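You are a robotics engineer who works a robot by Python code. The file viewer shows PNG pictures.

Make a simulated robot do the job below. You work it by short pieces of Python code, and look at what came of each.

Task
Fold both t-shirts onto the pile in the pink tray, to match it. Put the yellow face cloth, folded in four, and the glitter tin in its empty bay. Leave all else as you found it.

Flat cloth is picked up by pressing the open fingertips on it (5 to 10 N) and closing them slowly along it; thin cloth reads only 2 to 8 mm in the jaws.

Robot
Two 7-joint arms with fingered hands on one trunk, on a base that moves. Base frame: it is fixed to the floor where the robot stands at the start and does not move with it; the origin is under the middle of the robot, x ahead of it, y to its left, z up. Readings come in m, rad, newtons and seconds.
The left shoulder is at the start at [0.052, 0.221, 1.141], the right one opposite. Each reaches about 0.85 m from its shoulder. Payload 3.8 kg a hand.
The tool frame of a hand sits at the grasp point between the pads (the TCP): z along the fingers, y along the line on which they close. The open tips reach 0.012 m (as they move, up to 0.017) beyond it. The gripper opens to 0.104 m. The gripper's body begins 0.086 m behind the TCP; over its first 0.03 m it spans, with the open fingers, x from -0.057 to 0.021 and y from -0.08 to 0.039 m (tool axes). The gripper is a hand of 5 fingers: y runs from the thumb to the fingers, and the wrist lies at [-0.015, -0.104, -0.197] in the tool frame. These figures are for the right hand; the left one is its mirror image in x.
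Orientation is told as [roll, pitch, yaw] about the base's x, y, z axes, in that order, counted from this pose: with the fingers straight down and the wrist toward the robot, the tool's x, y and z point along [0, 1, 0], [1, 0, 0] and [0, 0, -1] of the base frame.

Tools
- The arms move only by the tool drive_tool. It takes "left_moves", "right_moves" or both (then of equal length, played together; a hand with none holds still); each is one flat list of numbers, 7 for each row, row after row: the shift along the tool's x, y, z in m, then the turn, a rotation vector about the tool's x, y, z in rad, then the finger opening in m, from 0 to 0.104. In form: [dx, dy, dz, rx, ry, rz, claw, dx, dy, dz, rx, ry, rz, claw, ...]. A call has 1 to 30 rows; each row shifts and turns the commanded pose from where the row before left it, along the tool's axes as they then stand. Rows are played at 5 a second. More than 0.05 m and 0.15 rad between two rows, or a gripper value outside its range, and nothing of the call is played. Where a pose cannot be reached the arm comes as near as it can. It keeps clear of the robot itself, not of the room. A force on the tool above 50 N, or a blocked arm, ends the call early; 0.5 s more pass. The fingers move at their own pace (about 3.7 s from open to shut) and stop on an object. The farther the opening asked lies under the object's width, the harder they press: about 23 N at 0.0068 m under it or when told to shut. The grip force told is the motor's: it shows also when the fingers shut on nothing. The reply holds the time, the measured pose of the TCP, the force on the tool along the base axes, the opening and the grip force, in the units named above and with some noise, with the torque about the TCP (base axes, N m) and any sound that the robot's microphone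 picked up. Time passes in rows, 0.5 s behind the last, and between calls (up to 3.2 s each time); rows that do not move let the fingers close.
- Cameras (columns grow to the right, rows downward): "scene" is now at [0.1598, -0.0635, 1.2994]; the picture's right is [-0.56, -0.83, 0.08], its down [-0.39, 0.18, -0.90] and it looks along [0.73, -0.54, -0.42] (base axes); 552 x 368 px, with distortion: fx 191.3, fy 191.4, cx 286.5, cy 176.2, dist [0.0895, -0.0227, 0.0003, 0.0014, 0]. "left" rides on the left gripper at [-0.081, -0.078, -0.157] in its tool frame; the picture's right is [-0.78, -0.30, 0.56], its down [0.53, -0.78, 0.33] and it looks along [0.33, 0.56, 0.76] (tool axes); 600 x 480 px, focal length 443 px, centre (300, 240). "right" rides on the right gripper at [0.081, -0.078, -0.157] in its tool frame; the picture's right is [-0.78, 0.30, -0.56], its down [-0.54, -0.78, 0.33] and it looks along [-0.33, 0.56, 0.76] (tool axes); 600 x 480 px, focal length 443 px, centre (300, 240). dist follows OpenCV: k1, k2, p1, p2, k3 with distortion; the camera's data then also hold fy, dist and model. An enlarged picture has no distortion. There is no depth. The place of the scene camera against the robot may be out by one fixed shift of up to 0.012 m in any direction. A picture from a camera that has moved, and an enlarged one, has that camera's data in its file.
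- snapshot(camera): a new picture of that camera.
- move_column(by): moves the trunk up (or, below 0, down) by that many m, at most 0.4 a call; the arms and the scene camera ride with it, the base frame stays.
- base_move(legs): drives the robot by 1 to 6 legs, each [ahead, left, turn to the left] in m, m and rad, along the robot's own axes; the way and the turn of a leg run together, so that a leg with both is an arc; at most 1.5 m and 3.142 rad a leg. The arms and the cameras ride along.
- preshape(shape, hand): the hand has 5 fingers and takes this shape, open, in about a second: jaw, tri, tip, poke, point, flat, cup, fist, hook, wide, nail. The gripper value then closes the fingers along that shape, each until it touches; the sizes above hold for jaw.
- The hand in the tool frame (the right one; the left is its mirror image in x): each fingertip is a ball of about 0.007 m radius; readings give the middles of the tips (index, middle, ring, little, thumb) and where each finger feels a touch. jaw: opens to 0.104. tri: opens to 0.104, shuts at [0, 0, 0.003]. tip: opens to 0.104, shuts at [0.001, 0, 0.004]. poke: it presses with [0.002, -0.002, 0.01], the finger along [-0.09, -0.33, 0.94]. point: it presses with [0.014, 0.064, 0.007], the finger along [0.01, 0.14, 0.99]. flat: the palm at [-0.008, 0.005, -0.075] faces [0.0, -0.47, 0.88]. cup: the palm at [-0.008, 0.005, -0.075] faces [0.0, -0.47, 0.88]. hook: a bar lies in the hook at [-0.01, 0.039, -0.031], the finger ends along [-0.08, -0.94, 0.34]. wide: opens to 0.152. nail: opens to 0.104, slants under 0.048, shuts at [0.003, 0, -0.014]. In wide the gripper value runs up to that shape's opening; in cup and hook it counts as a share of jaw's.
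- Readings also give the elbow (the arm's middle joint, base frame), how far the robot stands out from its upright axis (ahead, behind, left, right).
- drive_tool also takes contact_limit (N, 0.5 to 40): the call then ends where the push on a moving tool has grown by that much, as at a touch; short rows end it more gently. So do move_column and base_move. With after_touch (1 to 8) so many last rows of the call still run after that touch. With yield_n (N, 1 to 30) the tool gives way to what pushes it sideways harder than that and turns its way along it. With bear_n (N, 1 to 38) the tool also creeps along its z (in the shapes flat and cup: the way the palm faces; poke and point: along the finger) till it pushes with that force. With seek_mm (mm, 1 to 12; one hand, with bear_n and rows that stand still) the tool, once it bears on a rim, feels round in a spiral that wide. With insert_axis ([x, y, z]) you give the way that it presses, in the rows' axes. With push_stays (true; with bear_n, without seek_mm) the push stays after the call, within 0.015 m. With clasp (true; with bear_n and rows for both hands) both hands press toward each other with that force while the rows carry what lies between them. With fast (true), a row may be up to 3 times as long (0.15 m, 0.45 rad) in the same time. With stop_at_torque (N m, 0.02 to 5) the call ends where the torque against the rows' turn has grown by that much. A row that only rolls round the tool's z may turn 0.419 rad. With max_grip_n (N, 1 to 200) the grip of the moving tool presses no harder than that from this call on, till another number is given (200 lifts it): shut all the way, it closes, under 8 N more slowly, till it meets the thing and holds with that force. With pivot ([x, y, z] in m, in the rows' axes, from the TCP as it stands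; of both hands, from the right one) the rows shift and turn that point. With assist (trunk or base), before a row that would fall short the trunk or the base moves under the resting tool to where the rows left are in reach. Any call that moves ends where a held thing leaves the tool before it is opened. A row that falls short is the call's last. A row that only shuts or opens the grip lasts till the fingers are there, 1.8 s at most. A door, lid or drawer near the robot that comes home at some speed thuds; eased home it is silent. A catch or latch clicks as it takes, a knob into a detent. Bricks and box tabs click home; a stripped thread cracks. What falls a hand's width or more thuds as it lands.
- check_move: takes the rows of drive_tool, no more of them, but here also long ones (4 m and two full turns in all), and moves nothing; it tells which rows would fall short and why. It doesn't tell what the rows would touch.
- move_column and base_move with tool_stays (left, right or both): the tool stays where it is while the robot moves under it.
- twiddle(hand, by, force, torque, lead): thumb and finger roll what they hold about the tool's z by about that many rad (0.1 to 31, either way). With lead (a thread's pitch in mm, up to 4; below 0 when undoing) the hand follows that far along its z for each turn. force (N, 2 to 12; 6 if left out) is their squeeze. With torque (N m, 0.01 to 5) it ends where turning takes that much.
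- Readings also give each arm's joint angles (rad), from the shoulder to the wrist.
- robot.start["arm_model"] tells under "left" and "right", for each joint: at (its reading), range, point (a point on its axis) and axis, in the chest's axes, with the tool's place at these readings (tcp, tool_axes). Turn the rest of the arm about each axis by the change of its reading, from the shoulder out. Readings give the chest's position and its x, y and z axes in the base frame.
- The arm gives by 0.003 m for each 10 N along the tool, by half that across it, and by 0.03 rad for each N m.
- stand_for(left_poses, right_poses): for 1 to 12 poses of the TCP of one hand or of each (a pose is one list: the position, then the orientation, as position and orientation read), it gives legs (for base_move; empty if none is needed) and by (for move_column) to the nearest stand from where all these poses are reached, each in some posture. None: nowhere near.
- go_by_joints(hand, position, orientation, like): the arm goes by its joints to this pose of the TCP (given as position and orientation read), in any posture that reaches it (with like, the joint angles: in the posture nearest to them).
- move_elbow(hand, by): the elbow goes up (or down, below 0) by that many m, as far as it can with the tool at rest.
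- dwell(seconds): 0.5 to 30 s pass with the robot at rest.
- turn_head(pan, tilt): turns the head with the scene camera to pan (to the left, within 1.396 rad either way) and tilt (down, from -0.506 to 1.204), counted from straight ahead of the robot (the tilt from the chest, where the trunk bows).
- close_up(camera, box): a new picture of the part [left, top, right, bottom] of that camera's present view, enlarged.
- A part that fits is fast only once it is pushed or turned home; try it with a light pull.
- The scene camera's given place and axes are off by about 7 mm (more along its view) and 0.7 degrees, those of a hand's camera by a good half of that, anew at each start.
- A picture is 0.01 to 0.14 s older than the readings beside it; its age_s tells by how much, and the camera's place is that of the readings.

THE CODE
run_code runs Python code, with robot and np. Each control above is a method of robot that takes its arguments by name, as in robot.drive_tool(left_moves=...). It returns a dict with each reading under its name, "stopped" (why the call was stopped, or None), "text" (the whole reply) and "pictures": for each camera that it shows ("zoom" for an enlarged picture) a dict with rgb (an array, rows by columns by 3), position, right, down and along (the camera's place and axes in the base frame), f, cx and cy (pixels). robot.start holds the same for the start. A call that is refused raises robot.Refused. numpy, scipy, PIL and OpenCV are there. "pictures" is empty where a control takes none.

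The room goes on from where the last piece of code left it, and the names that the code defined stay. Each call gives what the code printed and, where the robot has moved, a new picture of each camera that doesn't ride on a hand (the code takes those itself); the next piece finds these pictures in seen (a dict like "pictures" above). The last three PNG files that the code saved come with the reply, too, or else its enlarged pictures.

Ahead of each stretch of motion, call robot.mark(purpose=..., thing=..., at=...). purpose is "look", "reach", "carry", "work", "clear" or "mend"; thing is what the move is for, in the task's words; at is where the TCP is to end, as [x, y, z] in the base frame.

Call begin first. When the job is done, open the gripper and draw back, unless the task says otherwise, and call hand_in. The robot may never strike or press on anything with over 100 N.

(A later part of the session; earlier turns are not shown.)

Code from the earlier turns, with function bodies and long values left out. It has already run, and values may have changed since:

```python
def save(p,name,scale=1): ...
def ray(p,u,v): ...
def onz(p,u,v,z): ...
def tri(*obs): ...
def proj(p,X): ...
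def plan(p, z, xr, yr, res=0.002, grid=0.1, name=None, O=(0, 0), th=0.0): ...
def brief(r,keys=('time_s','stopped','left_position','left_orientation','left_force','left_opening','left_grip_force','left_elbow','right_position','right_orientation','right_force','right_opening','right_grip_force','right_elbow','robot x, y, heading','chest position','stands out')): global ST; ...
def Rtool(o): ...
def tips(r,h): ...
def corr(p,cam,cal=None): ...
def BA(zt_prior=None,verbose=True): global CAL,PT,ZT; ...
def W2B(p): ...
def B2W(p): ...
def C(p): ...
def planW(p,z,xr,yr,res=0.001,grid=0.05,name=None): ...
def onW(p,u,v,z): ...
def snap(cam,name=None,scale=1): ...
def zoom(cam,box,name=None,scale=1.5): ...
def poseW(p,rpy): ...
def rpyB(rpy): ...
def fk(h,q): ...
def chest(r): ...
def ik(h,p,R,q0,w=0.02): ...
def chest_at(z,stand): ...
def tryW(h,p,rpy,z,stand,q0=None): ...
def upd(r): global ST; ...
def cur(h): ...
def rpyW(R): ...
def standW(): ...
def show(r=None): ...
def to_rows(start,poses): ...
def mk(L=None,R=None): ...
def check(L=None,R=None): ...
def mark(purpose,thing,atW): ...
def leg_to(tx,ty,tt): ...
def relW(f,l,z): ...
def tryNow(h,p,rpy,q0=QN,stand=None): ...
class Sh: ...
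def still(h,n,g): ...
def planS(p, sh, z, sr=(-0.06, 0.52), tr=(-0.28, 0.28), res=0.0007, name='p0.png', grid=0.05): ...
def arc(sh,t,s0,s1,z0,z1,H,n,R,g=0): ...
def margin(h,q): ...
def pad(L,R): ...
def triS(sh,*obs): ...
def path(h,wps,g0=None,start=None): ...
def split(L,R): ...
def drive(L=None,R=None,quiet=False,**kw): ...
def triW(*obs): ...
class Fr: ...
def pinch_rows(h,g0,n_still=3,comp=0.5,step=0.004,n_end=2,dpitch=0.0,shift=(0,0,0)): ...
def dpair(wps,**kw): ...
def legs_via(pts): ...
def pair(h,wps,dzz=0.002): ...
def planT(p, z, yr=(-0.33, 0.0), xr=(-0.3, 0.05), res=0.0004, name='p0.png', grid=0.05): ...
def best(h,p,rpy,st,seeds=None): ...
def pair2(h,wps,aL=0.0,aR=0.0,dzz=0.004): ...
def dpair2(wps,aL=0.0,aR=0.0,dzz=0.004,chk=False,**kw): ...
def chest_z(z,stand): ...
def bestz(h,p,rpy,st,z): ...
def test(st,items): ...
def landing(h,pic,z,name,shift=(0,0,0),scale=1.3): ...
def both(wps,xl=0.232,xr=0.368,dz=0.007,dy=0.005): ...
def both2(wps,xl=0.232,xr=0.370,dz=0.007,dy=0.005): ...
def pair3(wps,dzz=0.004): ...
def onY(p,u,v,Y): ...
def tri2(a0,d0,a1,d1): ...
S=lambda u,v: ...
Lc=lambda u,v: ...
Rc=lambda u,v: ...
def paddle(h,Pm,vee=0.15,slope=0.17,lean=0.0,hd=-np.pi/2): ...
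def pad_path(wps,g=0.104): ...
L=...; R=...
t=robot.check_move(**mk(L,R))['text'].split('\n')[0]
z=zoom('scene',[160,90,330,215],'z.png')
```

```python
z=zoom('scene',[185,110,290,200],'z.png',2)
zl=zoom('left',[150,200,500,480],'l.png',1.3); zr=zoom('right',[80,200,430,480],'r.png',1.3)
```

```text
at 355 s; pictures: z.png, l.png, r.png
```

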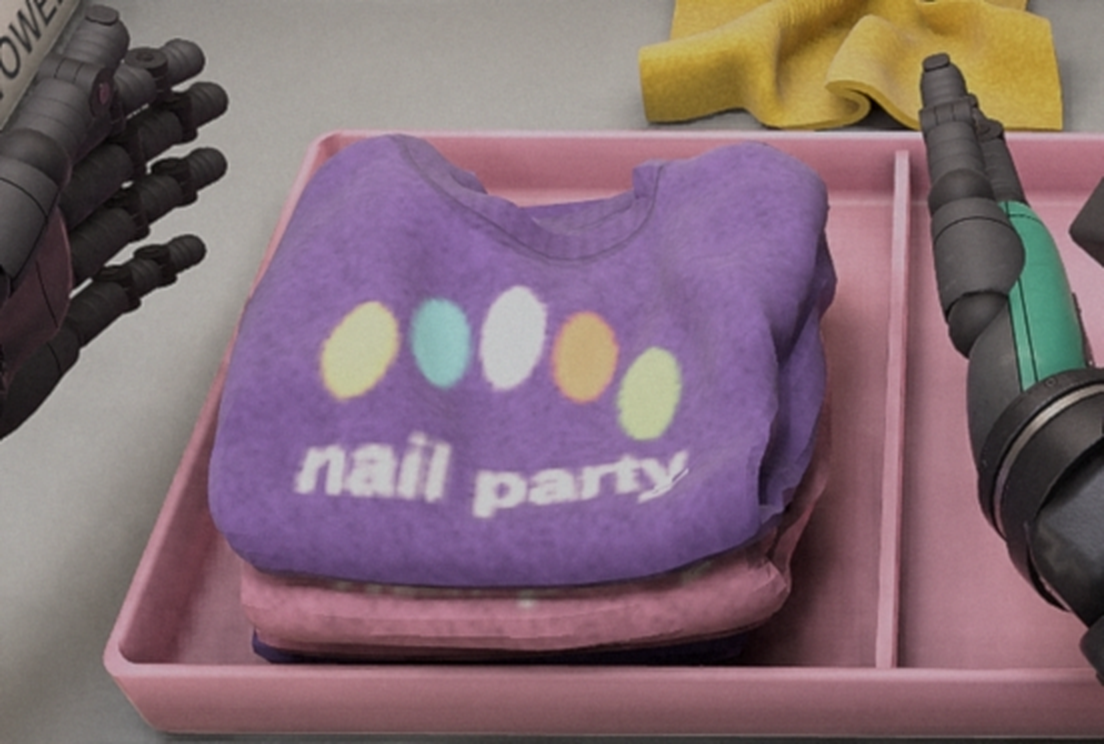

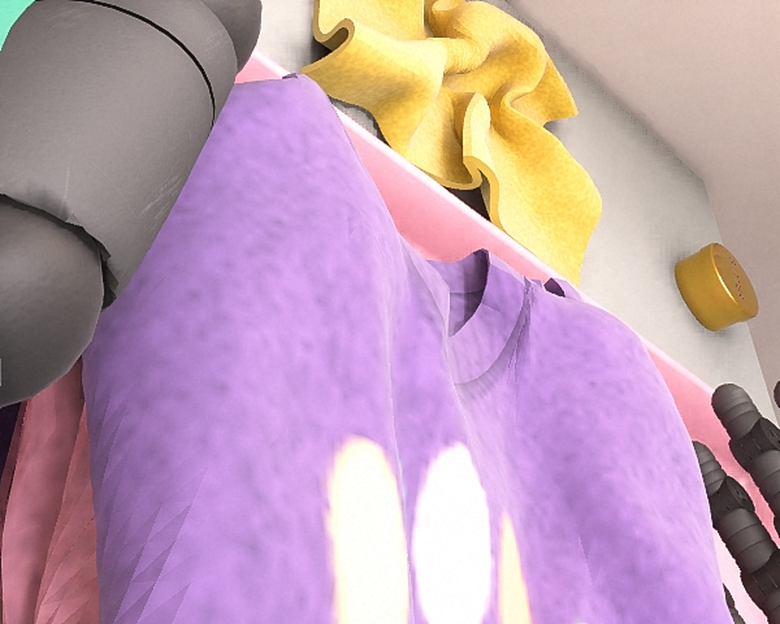

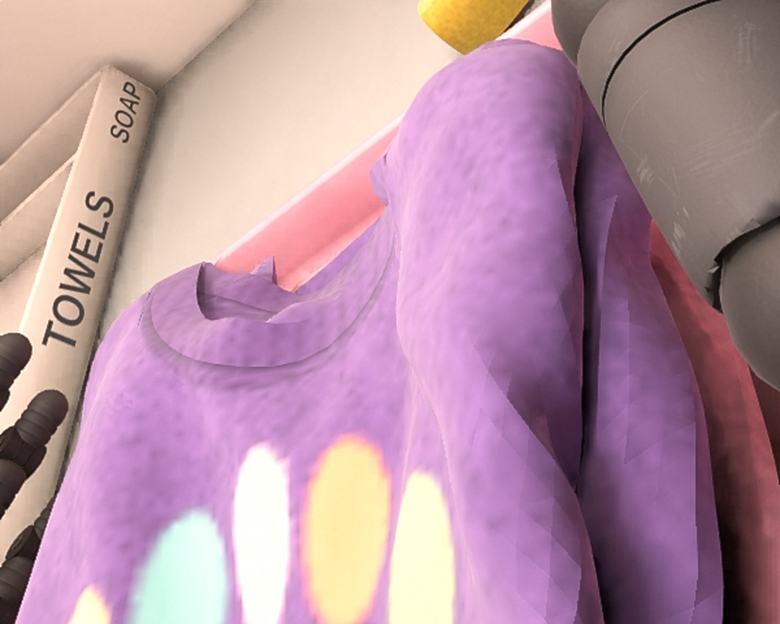

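```python
S=lambda u,v:(z,u/2,v/2); Lc=lambda u,v:(zl,u/1.3,v/1.3); Rc=lambda u,v:(zr,u/1.3,v/1.3)
print('yellow top',triW(S(372,302),Lc(356,438),Rc(92,587)))
print('white top',triW(S(525,287),Lc(457,443),Rc(264,444)))
print('collar R tip',triW(S(636,168),Lc(484,250)))
print('collar L',triW(S(425,142),Lc(292,75),Rc(202,264)))
print('R ridge',triW(S(752,142),Rc(500,41)))
print('tin',triW((snap('scene'),336.5,107),Lc(738,280)))
```

```text
yellow top (array([-0.0655, -0.1418,  0.9755]), array([0.0065, 0.0058, 0.0087]))
white top (array([-0.1103, -0.1644,  0.9617]), array([0.0065, 0.0055, 0.0087]))
collar R tip (array([-0.1415, -0.2492,  0.9421]), array([0.0006, 0.0006]))
collar L (array([-0.0537, -0.2545,  0.9547]), array([0.007, 0.007, 0.01 ]))
R ridge (array([-0.1903, -0.247 ,  0.9623]), array([0.0042, 0.0042]))
tin (array([-0.468 , -0.4549,  0.8912]), array([0.0047, 0.0047]))
at 355 s; pictures: none, as the robot has not moved
```

```python
z=zoom('scene',[238,85,314,133],'z.png',2)
zl=zoom('left',[250,140,470,340],'l.png',1.5); zr=zoom('right',[260,10,500,230],'r.png',1.5)
```

```text
at 355 s; pictures: z.png, l.png, r.png
```

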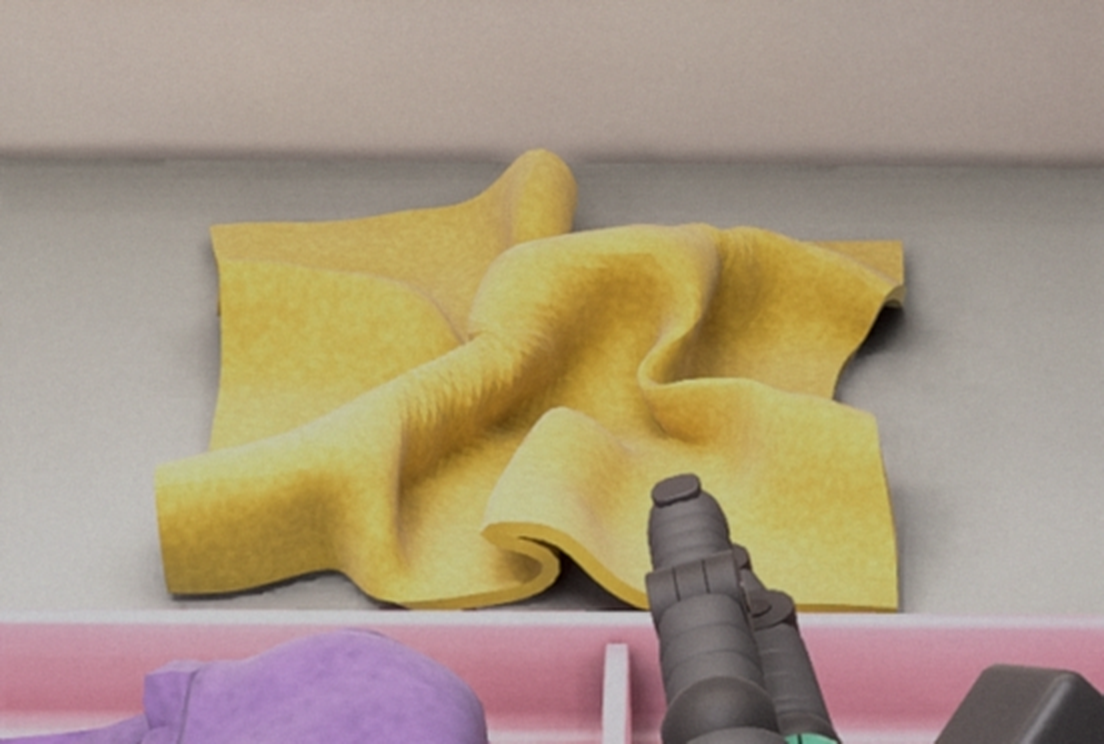

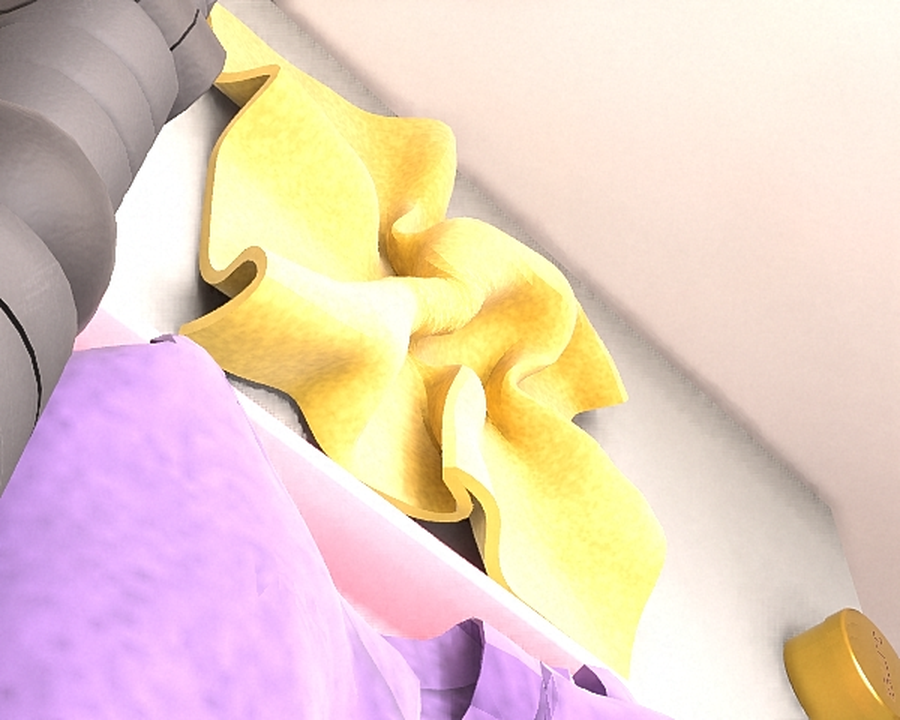

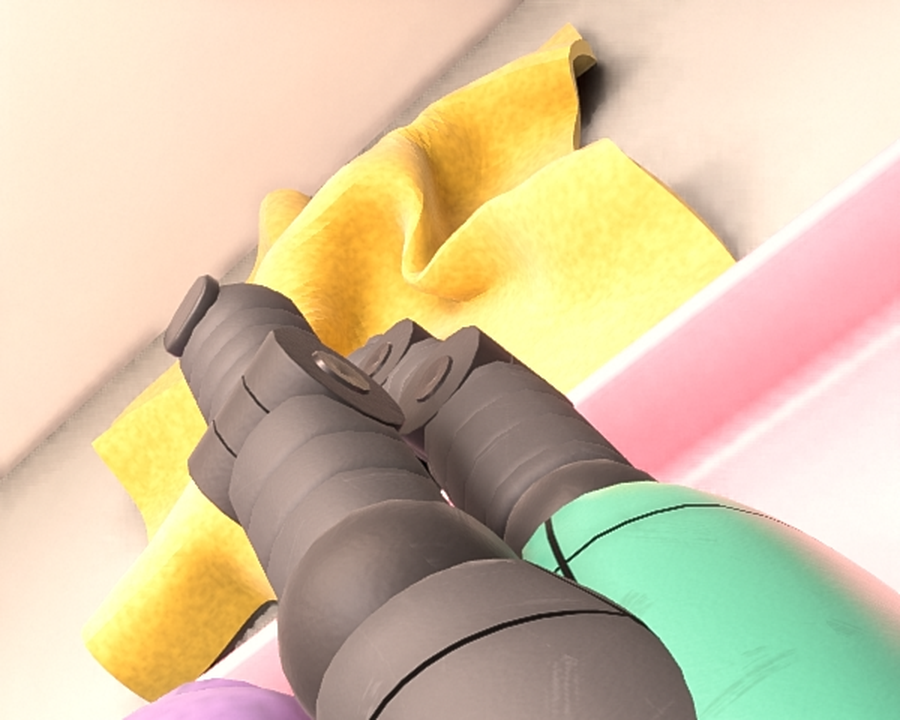

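```python
S=lambda u,v:(z,u/2,v/2); Lc=lambda u,v:(zl,u/1.5,v/1.5); Rc=lambda u,v:(zr,u/1.5,v/1.5)
for nm,u,v in [('near L',168,592),('near R',897,607),('far L',211,226),('far R',902,241)]:
    print(nm,onW(z,u/2,v/2,0.877))
print('near L',triW(S(168,592),Lc(182,330)))
print('far R',triW(S(902,241),Lc(627,402),Rc(569,24)))
print('far L',triW(S(211,226),Rc(93,442)))
print('ruck',triW(S(484,528),Lc(443,468)))
print('L ridge',triW(S(156,467),Lc(260,249)))
# near edge length in a vertical plane
pts=[(168,592),(250,585),(335,568),(360,590),(410,607),(500,600),(552,580),(555,555),(520,545),(487,535),(495,524),(550,532),(600,575),(645,602),(897,607)]
P=np.array([onY(z,u/2,v/2,-0.355) for u,v in pts]); print('near edge',np.linalg.norm(np.diff(P,axis=0),axis=1).sum()); print(P[[0,2,4,9,13,14]])
planT(z,0.88,name='p0.png',xr=(-0.4,-0.05),yr=(-0.6,-0.3))
```

```text
near L [-0.121  -0.3674  0.877 ]
near R [-0.3164 -0.3619  0.877 ]
far L [-0.1116 -0.5494  0.877 ]
far R [-0.3246 -0.5417  0.877 ]
near L (array([-0.1175, -0.3811,  0.864 ]), array([0.0022, 0.0022]))
far R (array([-0.3156, -0.4981,  0.8957]), array([0.0085, 0.0158, 0.0114]))
far L (array([-0.1291, -0.4563,  0.9299]), array([0.0011, 0.0011]))
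ruck (array([-0.2059, -0.3799,  0.8841]), array([0.0037, 0.0037]))
L ridge (array([-0.1178, -0.3927,  0.8946]), array([0.0032, 0.0032]))
near edge 0.25137706544064714
[[-0.1239 -0.355   0.8863]
 [-0.1687 -0.355   0.894 ]
 [-0.1872 -0.355   0.8818]
 [-0.209  -0.355   0.9044]
 [-0.2494 -0.355   0.8836]
 [-0.3159 -0.355   0.8822]]
at 355 s; pictures: p0.png
```

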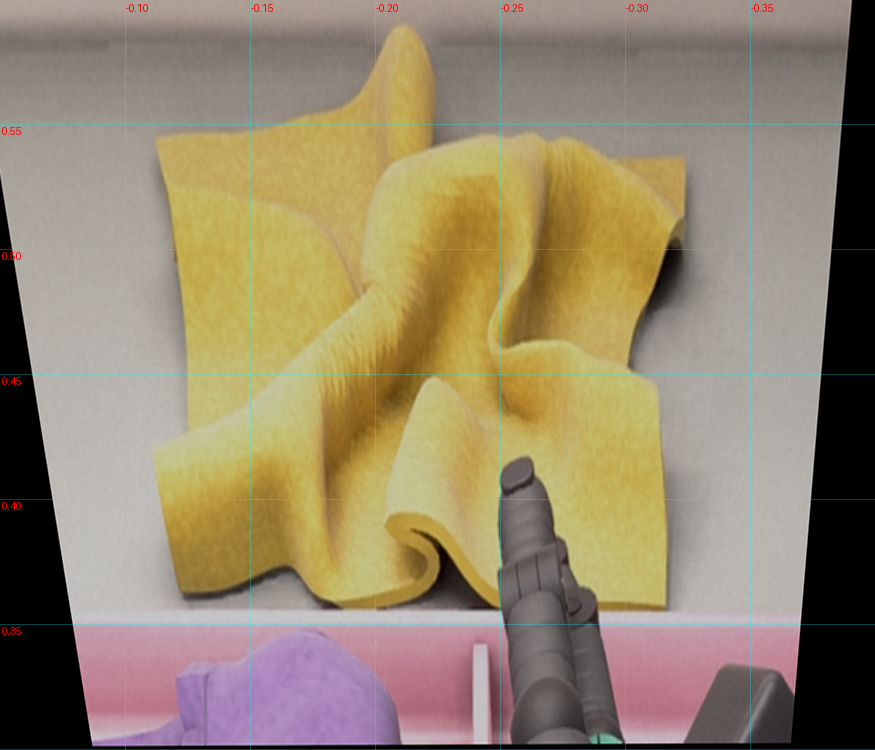

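```python
zc=zoom('scene',[190,195,350,345],'z.png',1.5)
p=snap('scene')
print('legs',onW(p,233,265,0),onW(p,301,279,0),'table leg',onW(p,327,274,0))
for zz in (0.42,0.47): print('seat',onW(p,213,247,zz),onW(p,305,263,zz))
hd=-np.pi/2
for z in (1.247,1.147):
    for sy in (0.374,0.33,0.30):
        for al,pt in((0.7,-0.1),(0.5,-0.2)):
            items=[('left',(-0.134,-0.383,0.876),hd-al,pt),('right',(-0.303,-0.378,0.884),hd+al,pt)]
            print(z,sy,al,test((-0.25,sy,hd),items))
```

```text
legs [ 0.0794 -0.0737  0.    ] [-0.3552  0.0045  0.    ] table leg [-0.519  -0.0253  0.    ]
seat [ 0.0781 -0.0491  0.42  ] [-0.349   0.0204  0.42  ]
seat [ 0.0593 -0.0327  0.47  ] [-0.3447  0.0331  0.47  ]
1.247 0.374 0.7 [-3.95, -3.78]
1.247 0.374 0.5 [-1.87, -1.74]
1.247 0.33 0.7 [-0.41, -0.2]
1.247 0.33 0.5 [0.6, 0.53]
1.247 0.3 0.7 [0.61, 0.54]
1.247 0.3 0.5 [0.75, 0.67]
1.147 0.374 0.7 [-0.02, 0.09]
1.147 0.374 0.5 [0.63, 0.54]
1.147 0.33 0.7 [0.69, 0.6]
1.147 0.33 0.5 [0.8, 0.7]
1.147 0.3 0.7 [0.79, 0.7]
1.147 0.3 0.5 [0.89, 0.78]
at 355 s; pictures: z.png
```

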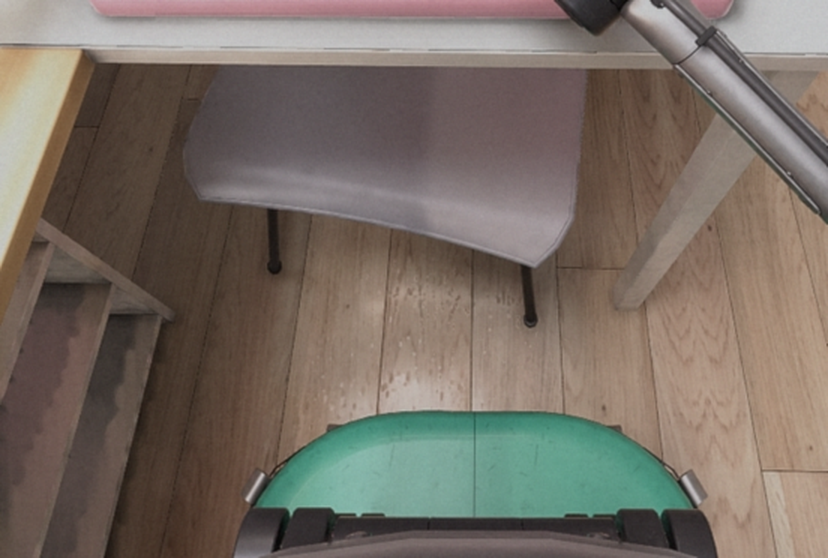

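```python
mark('reach','yellow face cloth',(-0.134,-0.383,0.88))
L=path('left',[(3,*paddle('left',(0.012,-0.255,1.035),0.12,0.2,-0.2),0.104),(9,(-0.10,-0.27,1.04),[0,-0.15,hd-0.6],0.104)])
R=path('right',[(3,*paddle('right',(-0.262,-0.255,1.035),0.12,0.2,-0.2),0.104),(9,(-0.345,-0.27,1.04),[0,-0.15,hd+0.6],0.104)])
t=robot.check_move(**mk(L,R))['text'].split('\n')[0]; print(t)
def lowest(h,rows):
    tips=np.array(ST[h+'_fingertips']); return [np.round((p+tips@R_.T)[np.argmin((p+tips@R_.T)[:,2])],3).tolist() for p,R_,g in rows]
print(lowest('left',L)); print(lowest('right',R))
```

```text
every row is in reach
[[0.027, -0.211, 0.956], [0.032, -0.213, 0.986], [0.035, -0.215, 1.002], [0.034, -0.227, 1.014], [0.029, -0.243, 1.027], [0.018, -0.262, 1.039], [0.004, -0.282, 1.05], [-0.014, -0.303, 1.06], [-0.034, -0.322, 1.069], [-0.085, -0.352, 1.076], [-0.13, -0.357, 1.078], [-0.148, -0.36, 1.074]]
[[-0.269, -0.211, 0.956], [-0.276, -0.213, 0.986], [-0.283, -0.215, 1.001], [-0.295, -0.228, 1.013], [-0.308, -0.244, 1.026], [-0.321, -0.263, 1.038], [-0.333, -0.283, 1.049], [-0.343, -0.303, 1.059], [-0.351, -0.322, 1.068], [-0.324, -0.35, 1.075], [-0.324, -0.36, 1.077], [-0.295, -0.361, 1.075]]
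at 355 s; pictures: scene
```

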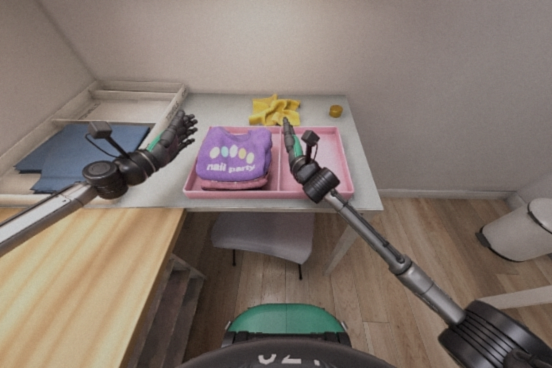

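```python
drive(L=L,R=R,quiet=True)
upd(robot.preshape(shape='jaw',hand='left')); upd(robot.preshape(shape='jaw',hand='right'))
upd(robot.base_move(legs=legs_via([(-0.258,0.32,-1.568)]))); show()
z=zoom('scene',[190,70,360,210],'z.png')
pl=snap('left','l.png',1.3); pr=snap('right','r.png',1.3)
```

```text
t 363.4 stopped None stand [-0.26    0.3164 -1.571 ] chest z 1.2491
  left [-0.0912 -0.327   1.0388] rpy [ 0.004 -0.15  -2.175] F [ 0.  -0.1  0.4] open 0.0955 grip 0.1 elb [0.14 0.07 1.19]
  right [-0.3371 -0.3264  1.038 ] rpy [ 0.005 -0.149 -0.975] F [ 0.3 -0.4 -0.1] open 0.0943 grip 0.0 elb [-0.62  0.04  1.19]
at 364 s; pictures: scene, z.png, l.png, r.png
```

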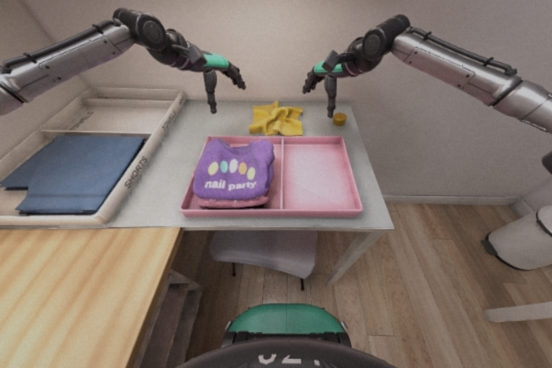

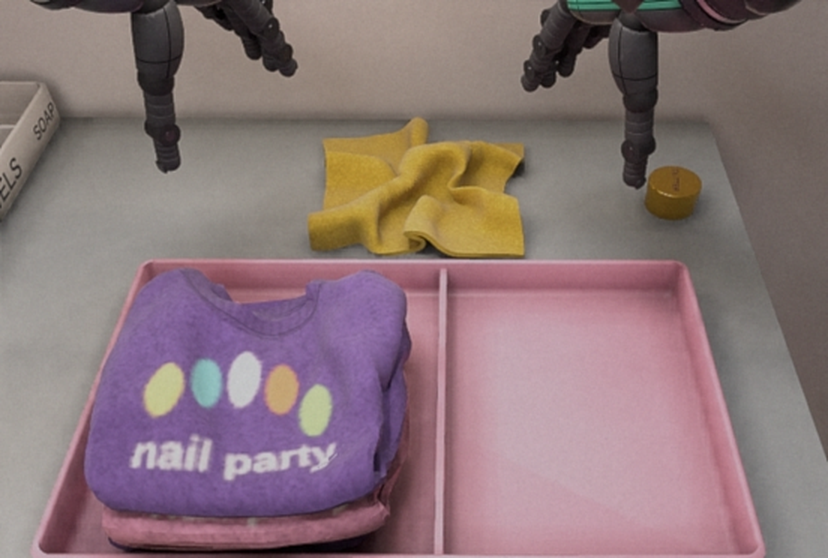

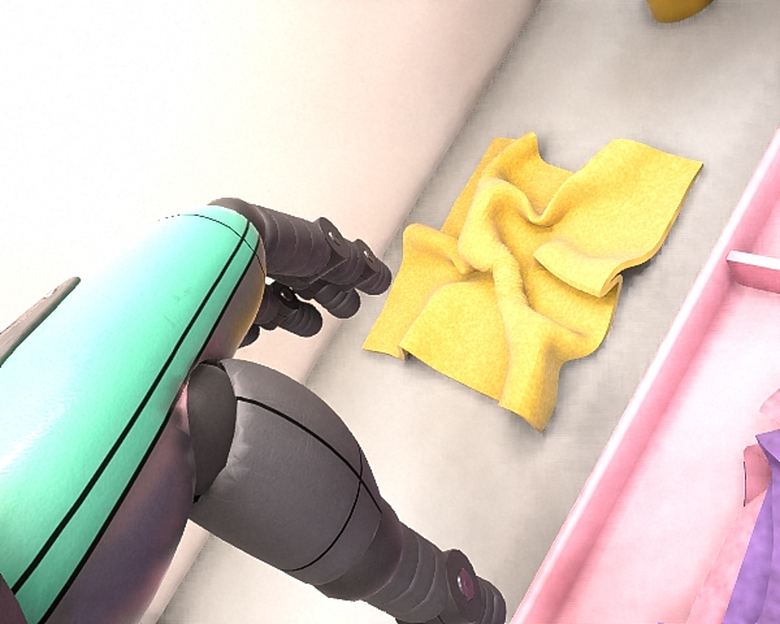

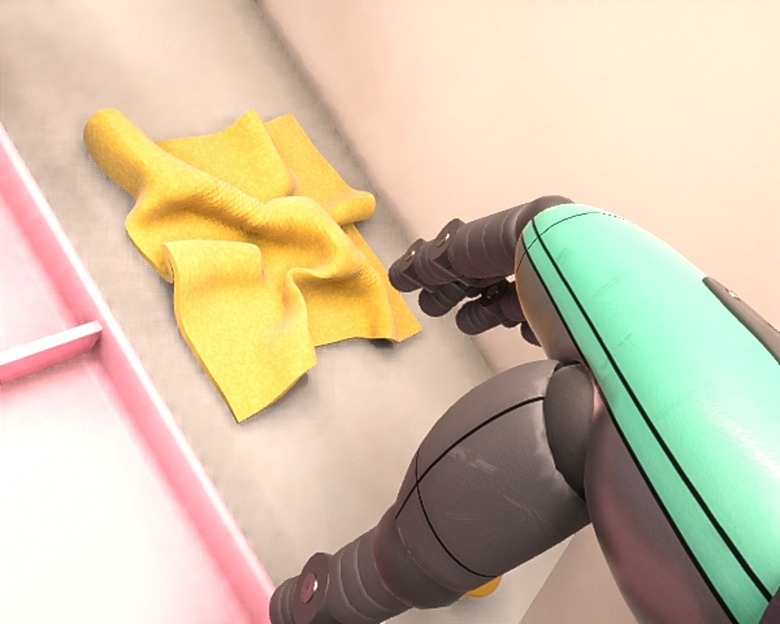

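```python
S=lambda u,v:(z,u/1.5,v/1.5); Lc=lambda u,v:(pl,u/1.3,v/1.3); Rc=lambda u,v:(pr,u/1.3,v/1.3)
print('nearR',triW(Lc(703,163),Rc(239,421)),triW(S(524,254),Lc(703,163),Rc(239,421)))
print('farL',triW(Lc(363,348),Rc(291,113)))
print('farR',triW(Lc(495,138),Rc(421,327)))
print('nearL',triW(S(311,249),Lc(541,430)),onW(pl,541/1.3,430/1.3,0.872),onW(pr,86/1.3,146/1.3,0.878))
print('ridgeL',triW(S(308,215),Lc(500,402),Rc(105,108)))
print('nearR onW',onW(pr,239/1.3,421/1.3,0.877),onW(pl,703/1.3,163/1.3,0.872))
print('rim',onW(pl,600/1.3,457/1.3,0.905),onW(pr,200/1.3,462/1.3,0.91))
print('divider',triW(Lc(731,255),Rc(98,325)))
print('tin',onW(z,674/1.5,180/1.5,0.902),onW(z,672/1.5,219/1.5,0.872))
planT(pl,0.874,name='p0.png',xr=(-0.4,-0.05),yr=(-0.58,-0.28))
planT(pr,0.878,name='p1.png',xr=(-0.4,-0.05),yr=(-0.58,-0.28))
```

```text
nearR (array([-0.3074, -0.3675,  0.8806]), array([0.0018, 0.0018])) (array([-0.312 , -0.3704,  0.8736]), array([0.0054, 0.0009, 0.0057]))
farL (array([-0.1079, -0.5398,  0.8885]), array([0.0034, 0.0034]))
farR (array([-0.3117, -0.5394,  0.8849]), array([0.0035, 0.0035]))
nearL (array([-0.1188, -0.3767,  0.872 ]), array([0.0003, 0.0003])) [-0.119  -0.3769  0.872 ] [-0.1126 -0.3753  0.878 ]
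ridgeL (array([-0.1191, -0.3765,  0.9156]), array([0.0052, 0.0042, 0.0034]))
nearR onW [-0.3071 -0.3717  0.877 ] [-0.3127 -0.3703  0.872 ]
rim [-0.1191 -0.323   0.905 ] [-0.3179 -0.3243  0.91  ]
divider (array([-0.2364, -0.3131,  0.9102]), array([0.0009, 0.0009]))
tin [-0.4619 -0.4413  0.902 ] [-0.4631 -0.4213  0.872 ]
at 364 s; pictures: p0.png, p1.png
```

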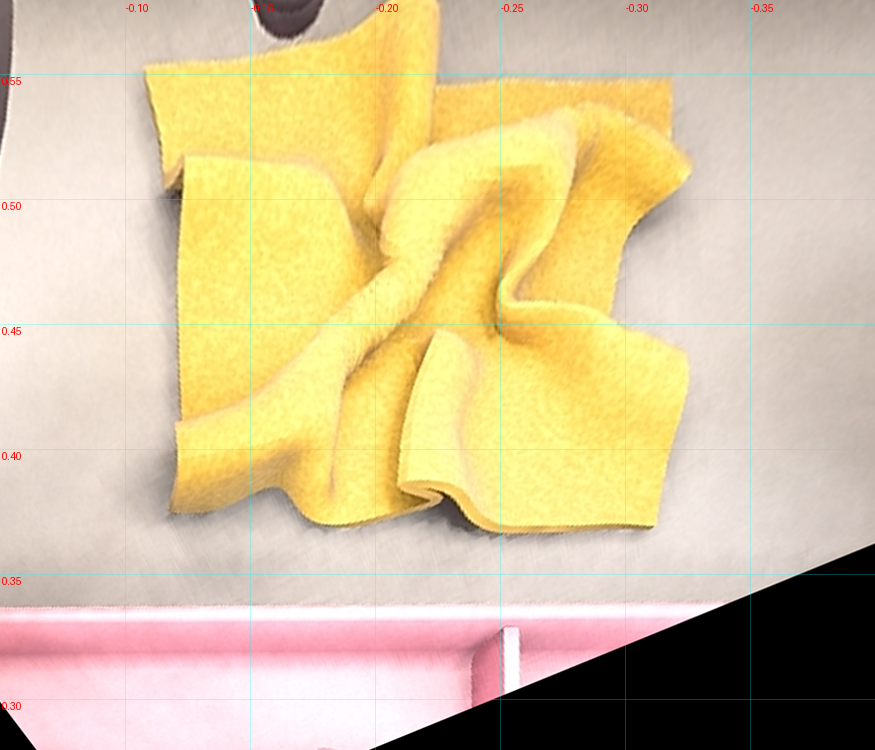

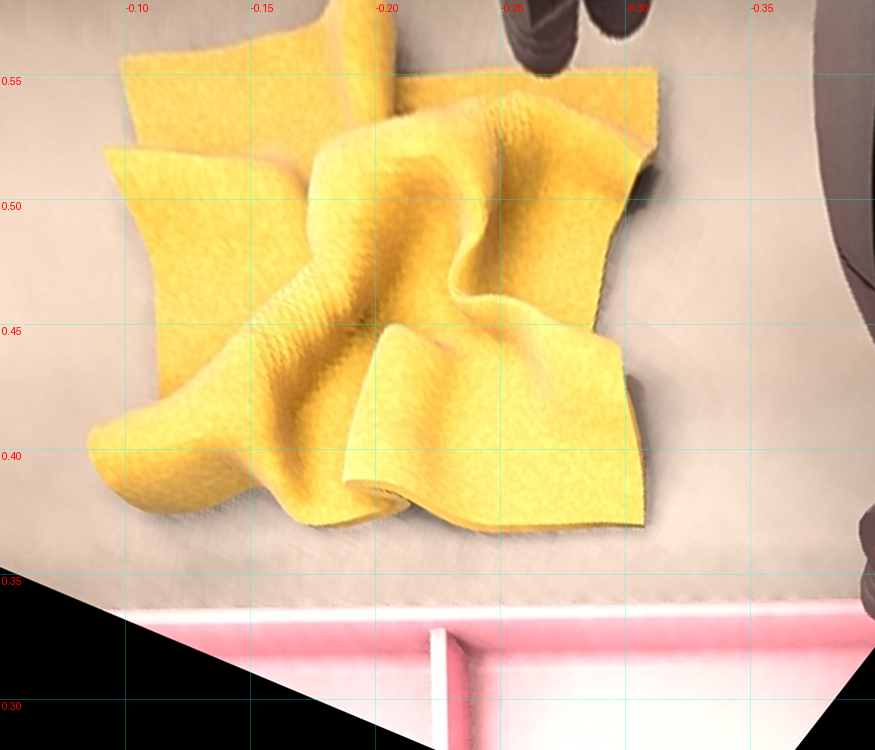

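```python
def onX(p,u,v,X):
    a=onW(p,u,v,0.8); c=B2W(C(p)['position']); t=(X-c[0])/(a[0]-c[0]); return c+t*(a-c)
prof=[(182,330),(215,315),(245,295),(262,272),(260,250),(245,252),(228,272),(212,281),(203,265),(207,210),(213,150),(240,110),(275,70),(250,73),(220,80)]
for X in (-0.119,):
    for u,v in prof: print((u,v),np.round(onX(zl,u/1.5,v/1.5,X),4))
z2=zoom('left',[350,230,470,350],'l.png',1.3); z3=zoom('scene',[243,112,283,142],'z.png',1.5)
```

```text
(182, 330) [-0.119  -0.3825  0.8602]
(215, 315) [-0.119  -0.3776  0.8744]
(245, 295) [-0.119  -0.3764  0.8865]
(262, 272) [-0.119  -0.3811  0.8927]
(260, 250) [-0.119  -0.3922  0.891 ]
(245, 252) [-0.119  -0.397   0.8845]
(228, 272) [-0.119  -0.3936  0.8779]
(212, 281) [-0.119  -0.3953  0.8711]
(203, 265) [-0.119  -0.4071  0.8659]
(207, 210) [-0.119  -0.4356  0.8642]
(213, 150) [-0.119  -0.4691  0.8629]
(240, 110) [-0.119  -0.4803  0.8744]
(275, 70) [-0.119  -0.4871  0.89  ]
(250, 73) [-0.119  -0.4995  0.8773]
(220, 80) [-0.119  -0.5129  0.8613]
at 367 s; pictures: l.png, z.png
```

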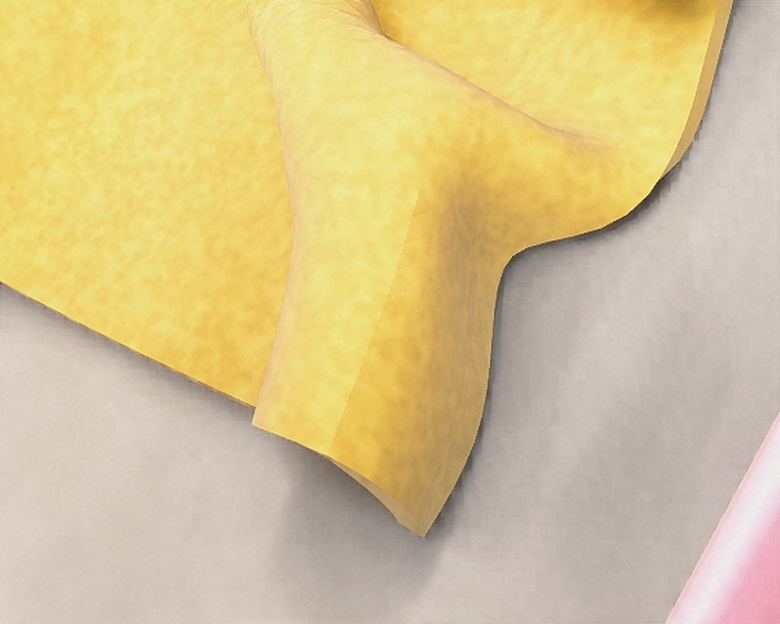

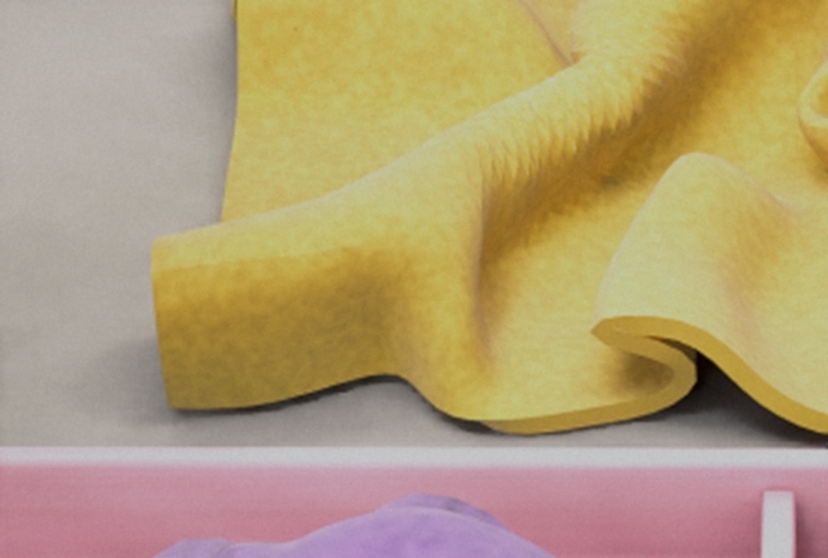

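```python
mark('reach','yellow face cloth',(-0.298,-0.383,0.885))
L=path('left',[(11,(-0.115,-0.37,0.975),[0,-0.12,hd-0.7],0.04)])
R=path('right',[(11,(-0.2985,-0.382,0.915),[0,-0.05,hd+0.72],0.038)])
t=robot.check_move(**mk(L,R))['text'].split('\n')[0]; print(t)
if t.startswith('every'):
    drive(L=L,R=R)
    pl=snap('left','l.png',1.3); pr=snap('right'); landing('right',pr,0.879,'r.png')
```

```text
every row is in reach
t 369.6 stopped None stand [-0.2599  0.3166 -1.571 ] chest z 1.2493
  left [-0.1155 -0.3683  0.9762] rpy [-0.003 -0.122 -2.269] F [0.2 0.5 0.4] open 0.0425 grip 0.0 elb [0.08 0.03 1.17]
  right [-0.2988 -0.38    0.9155] rpy [ 0.004 -0.051 -0.85 ] F [-0.   0.1  0.2] open 0.0374 grip 0.0 elb [-0.46  0.01  1.17]
  | left joints allow a turn about the tool's z of: [0.349, -1.92] | right joints allow a turn about the tool's z of: [0.0, 0.0]
right [[-0.28, -0.395], [-0.289, -0.407], [-0.302, -0.419], [-0.313, -0.43], [-0.314, -0.362]]
at 370 s; pictures: scene, l.png, r.png
```

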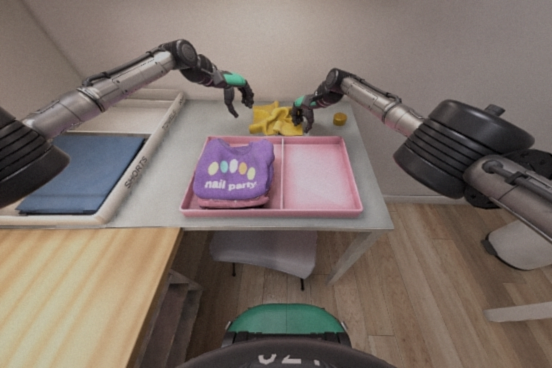

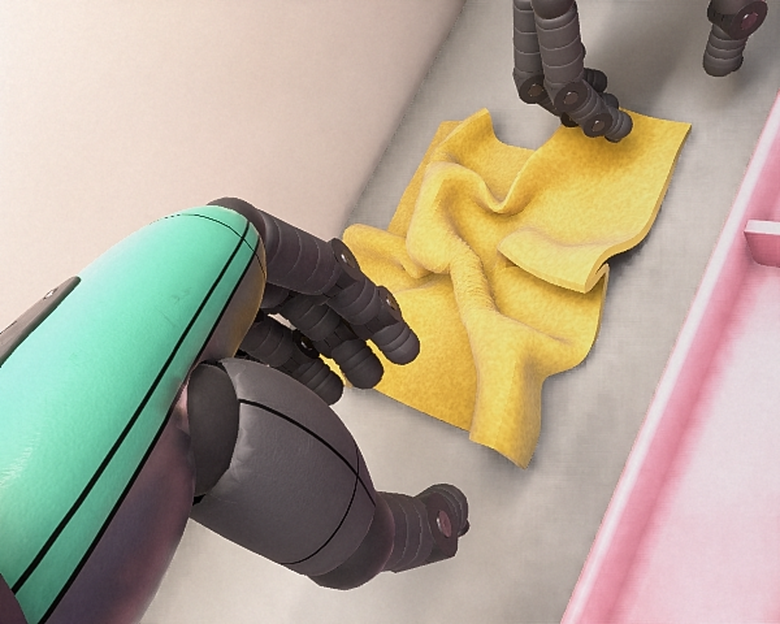

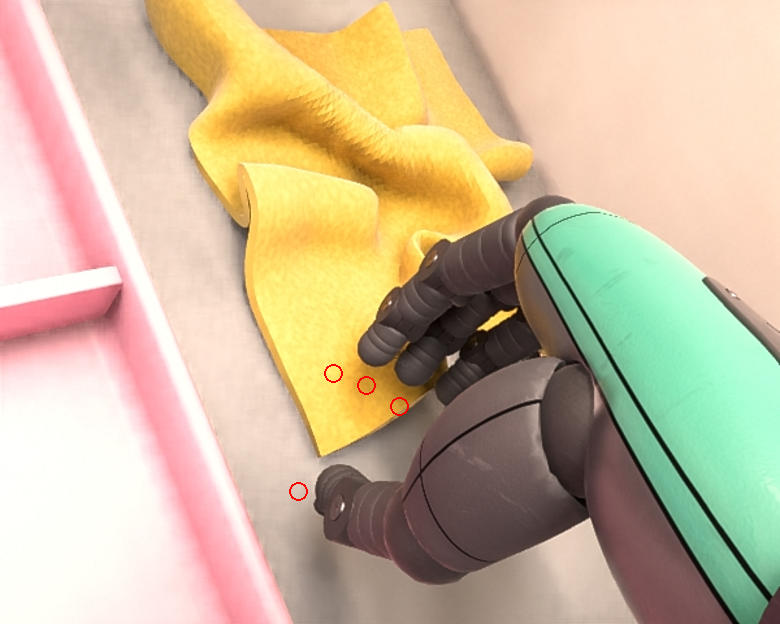

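```python
R1=path('right',[(3,(-0.2975,-0.382,0.892),[0,-0.1,hd+0.7],0.037)])
t=robot.check_move(**mk(None,R1+path('right',[(3,(-0.291,-0.39,0.878),[0,-0.1,hd+0.7],0.037)],start=R1[-1][:2])))['text'].split('\n')[0]; print(t)
if t.startswith('every'):
    drive(R=R1,quiet=True)
    drive(R=pinch_rows('right',0.037,n_still=6,comp=0.25),bear_n=6.5,max_grip_n=16)
    pl=snap('left','l.png',1.3); pr=snap('right','r.png',1.3)
```

```text
right hand would fall short: row 5, 6 (row 5: the arm is stretched; short by 0.008 m and 0.0 rad; the last pose is in reach with the trunk moved by -0.15 m; with assist the robot looks for a place from which the rows are in reach)
at 370 s; pictures: scene
```

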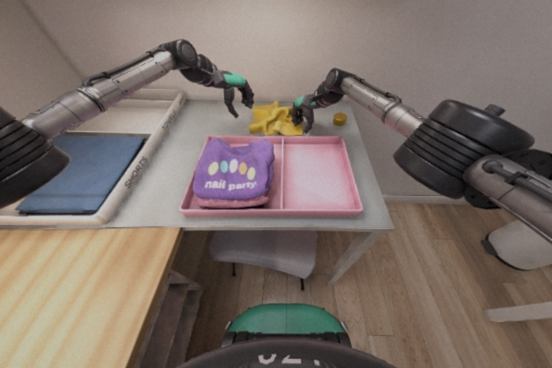

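```python
upd(robot.move_column(by=-0.06,tool_stays='both')); show()
R1=path('right',[(3,(-0.2975,-0.382,0.892),[0,-0.08,hd+0.72],0.037)])
t=robot.check_move(**mk(None,R1+path('right',[(3,(-0.291,-0.39,0.878),[0,-0.08,hd+0.72],0.037)],start=R1[-1][:2])))['text'].split('\n')[0]; print(t)
if t.startswith('every'):
    drive(R=R1,quiet=True)
    drive(R=pinch_rows('right',0.037,n_still=6,comp=0.25),bear_n=6.5,max_grip_n=16)
    pl=snap('left','l.png',1.3); pr=snap('right','r.png',1.3)
```

```text
t 371.2 stopped None stand [-0.2599  0.3167 -1.571 ] chest z 1.1889
  left [-0.1149 -0.3683  0.9772] rpy [-0.001 -0.124 -2.269] F [-0.3  0.5  0.4] open 0.0407 grip 0.2 elb [0.1  0.02 1.13]
  right [-0.2984 -0.3803  0.917 ] rpy [ 0.002 -0.049 -0.85 ] F [-0.1 -0.   0. ] open 0.0377 grip 0.1 elb [-0.52 -0.    1.12]
every row is in reach
t 375.9 stopped None stand [-0.26    0.3165 -1.571 ] chest z 1.189
  left [-0.1151 -0.3679  0.9762] rpy [-0.003 -0.122 -2.269] F [-0.5  0.3  0.2] open 0.0407 grip 0.2 elb [0.1  0.02 1.13]
  right [-0.2901 -0.3905  0.8847] rpy [-0.005 -0.092 -0.849] F [ 1.9 -2.3  6.5] open 0.01 grip 15.8 elb [-0.5 -0.   1.1]
  | left_mean force: [-0.31, -0.34, 0.42] | right_mean force: [3.01, 0.43, 6.79] | right joints allow a turn about the tool's z of: [1.396, -0.175]
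at 376 s; pictures: scene, l.png, r.png
```

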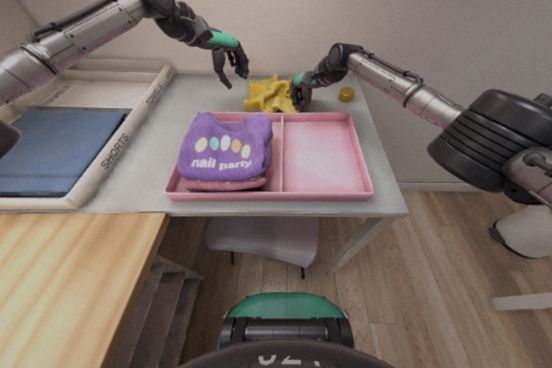

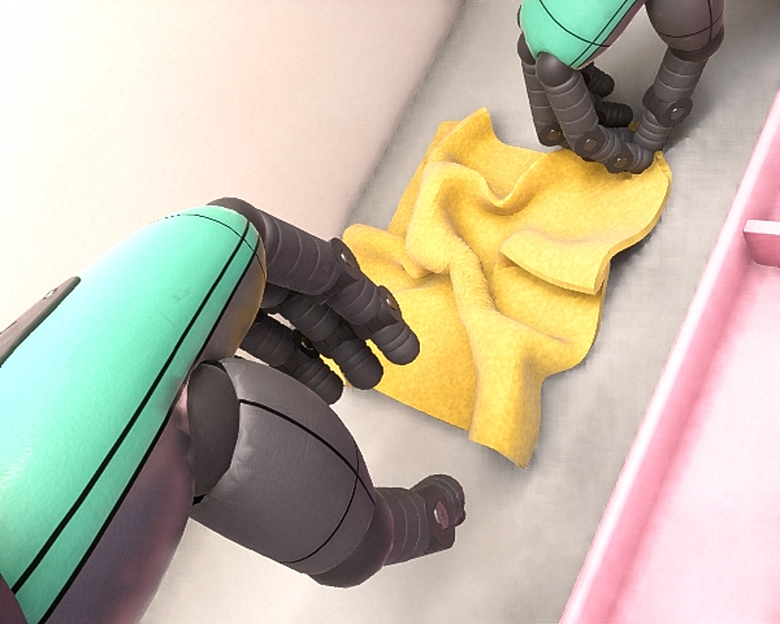

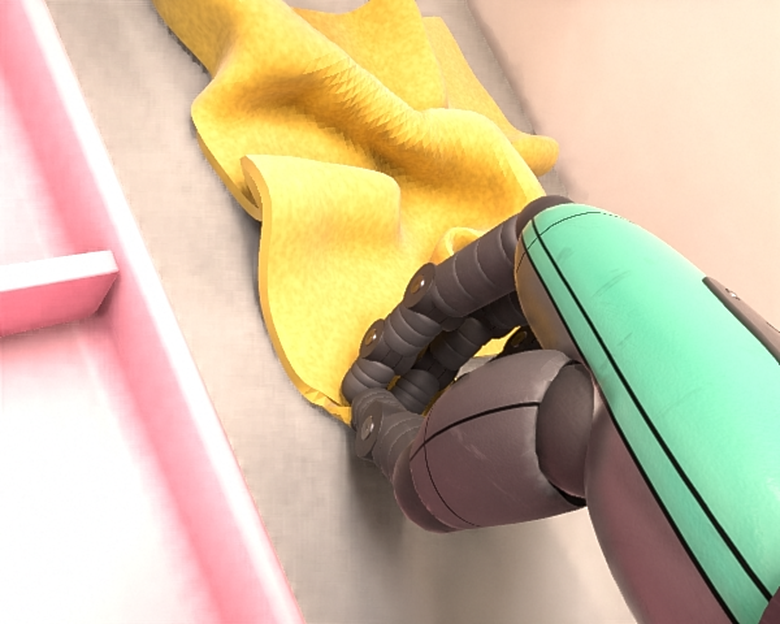

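```python
mark('work','yellow face cloth',(-0.335,-0.345,0.96))
R=path('right',[(3,(-0.297,-0.383,0.915),[0,-0.1,hd+0.72],0),(5,(-0.335,-0.345,0.96),[0,-0.15,hd+0.72],0)],g0=0)
drive(R=R)
pl=snap('left','l.png',1.3); pr=snap('right','r.png',1.3)
z=zoom('scene',[220,50,360,140],'z.png')
```

```text
t 377.2 stopped stopped in row 5 (right hand): the held thing left the tool; the commanded pose is now the measured one stand [-0.26    0.3166 -1.571 ] chest z 1.189
  left [-0.1155 -0.3683  0.9761] rpy [-0.003 -0.122 -2.269] F [-0.2  0.2  0.4] open 0.0407 grip 0.2 elb [0.1  0.02 1.13]
  right [-0.3076 -0.3737  0.924 ] rpy [-0.    -0.101 -0.852] F [0.1 0.1 0. ] open 0.0 grip 8.8 elb [-0.55  0.    1.11]
  | right joints allow a turn about the tool's z of: [1.745, -0.349] | stopped in row 5 (right hand): the held thing left the tool; the commanded pose is now the measured one
at 377 s; pictures: scene, l.png, r.png, z.png
```

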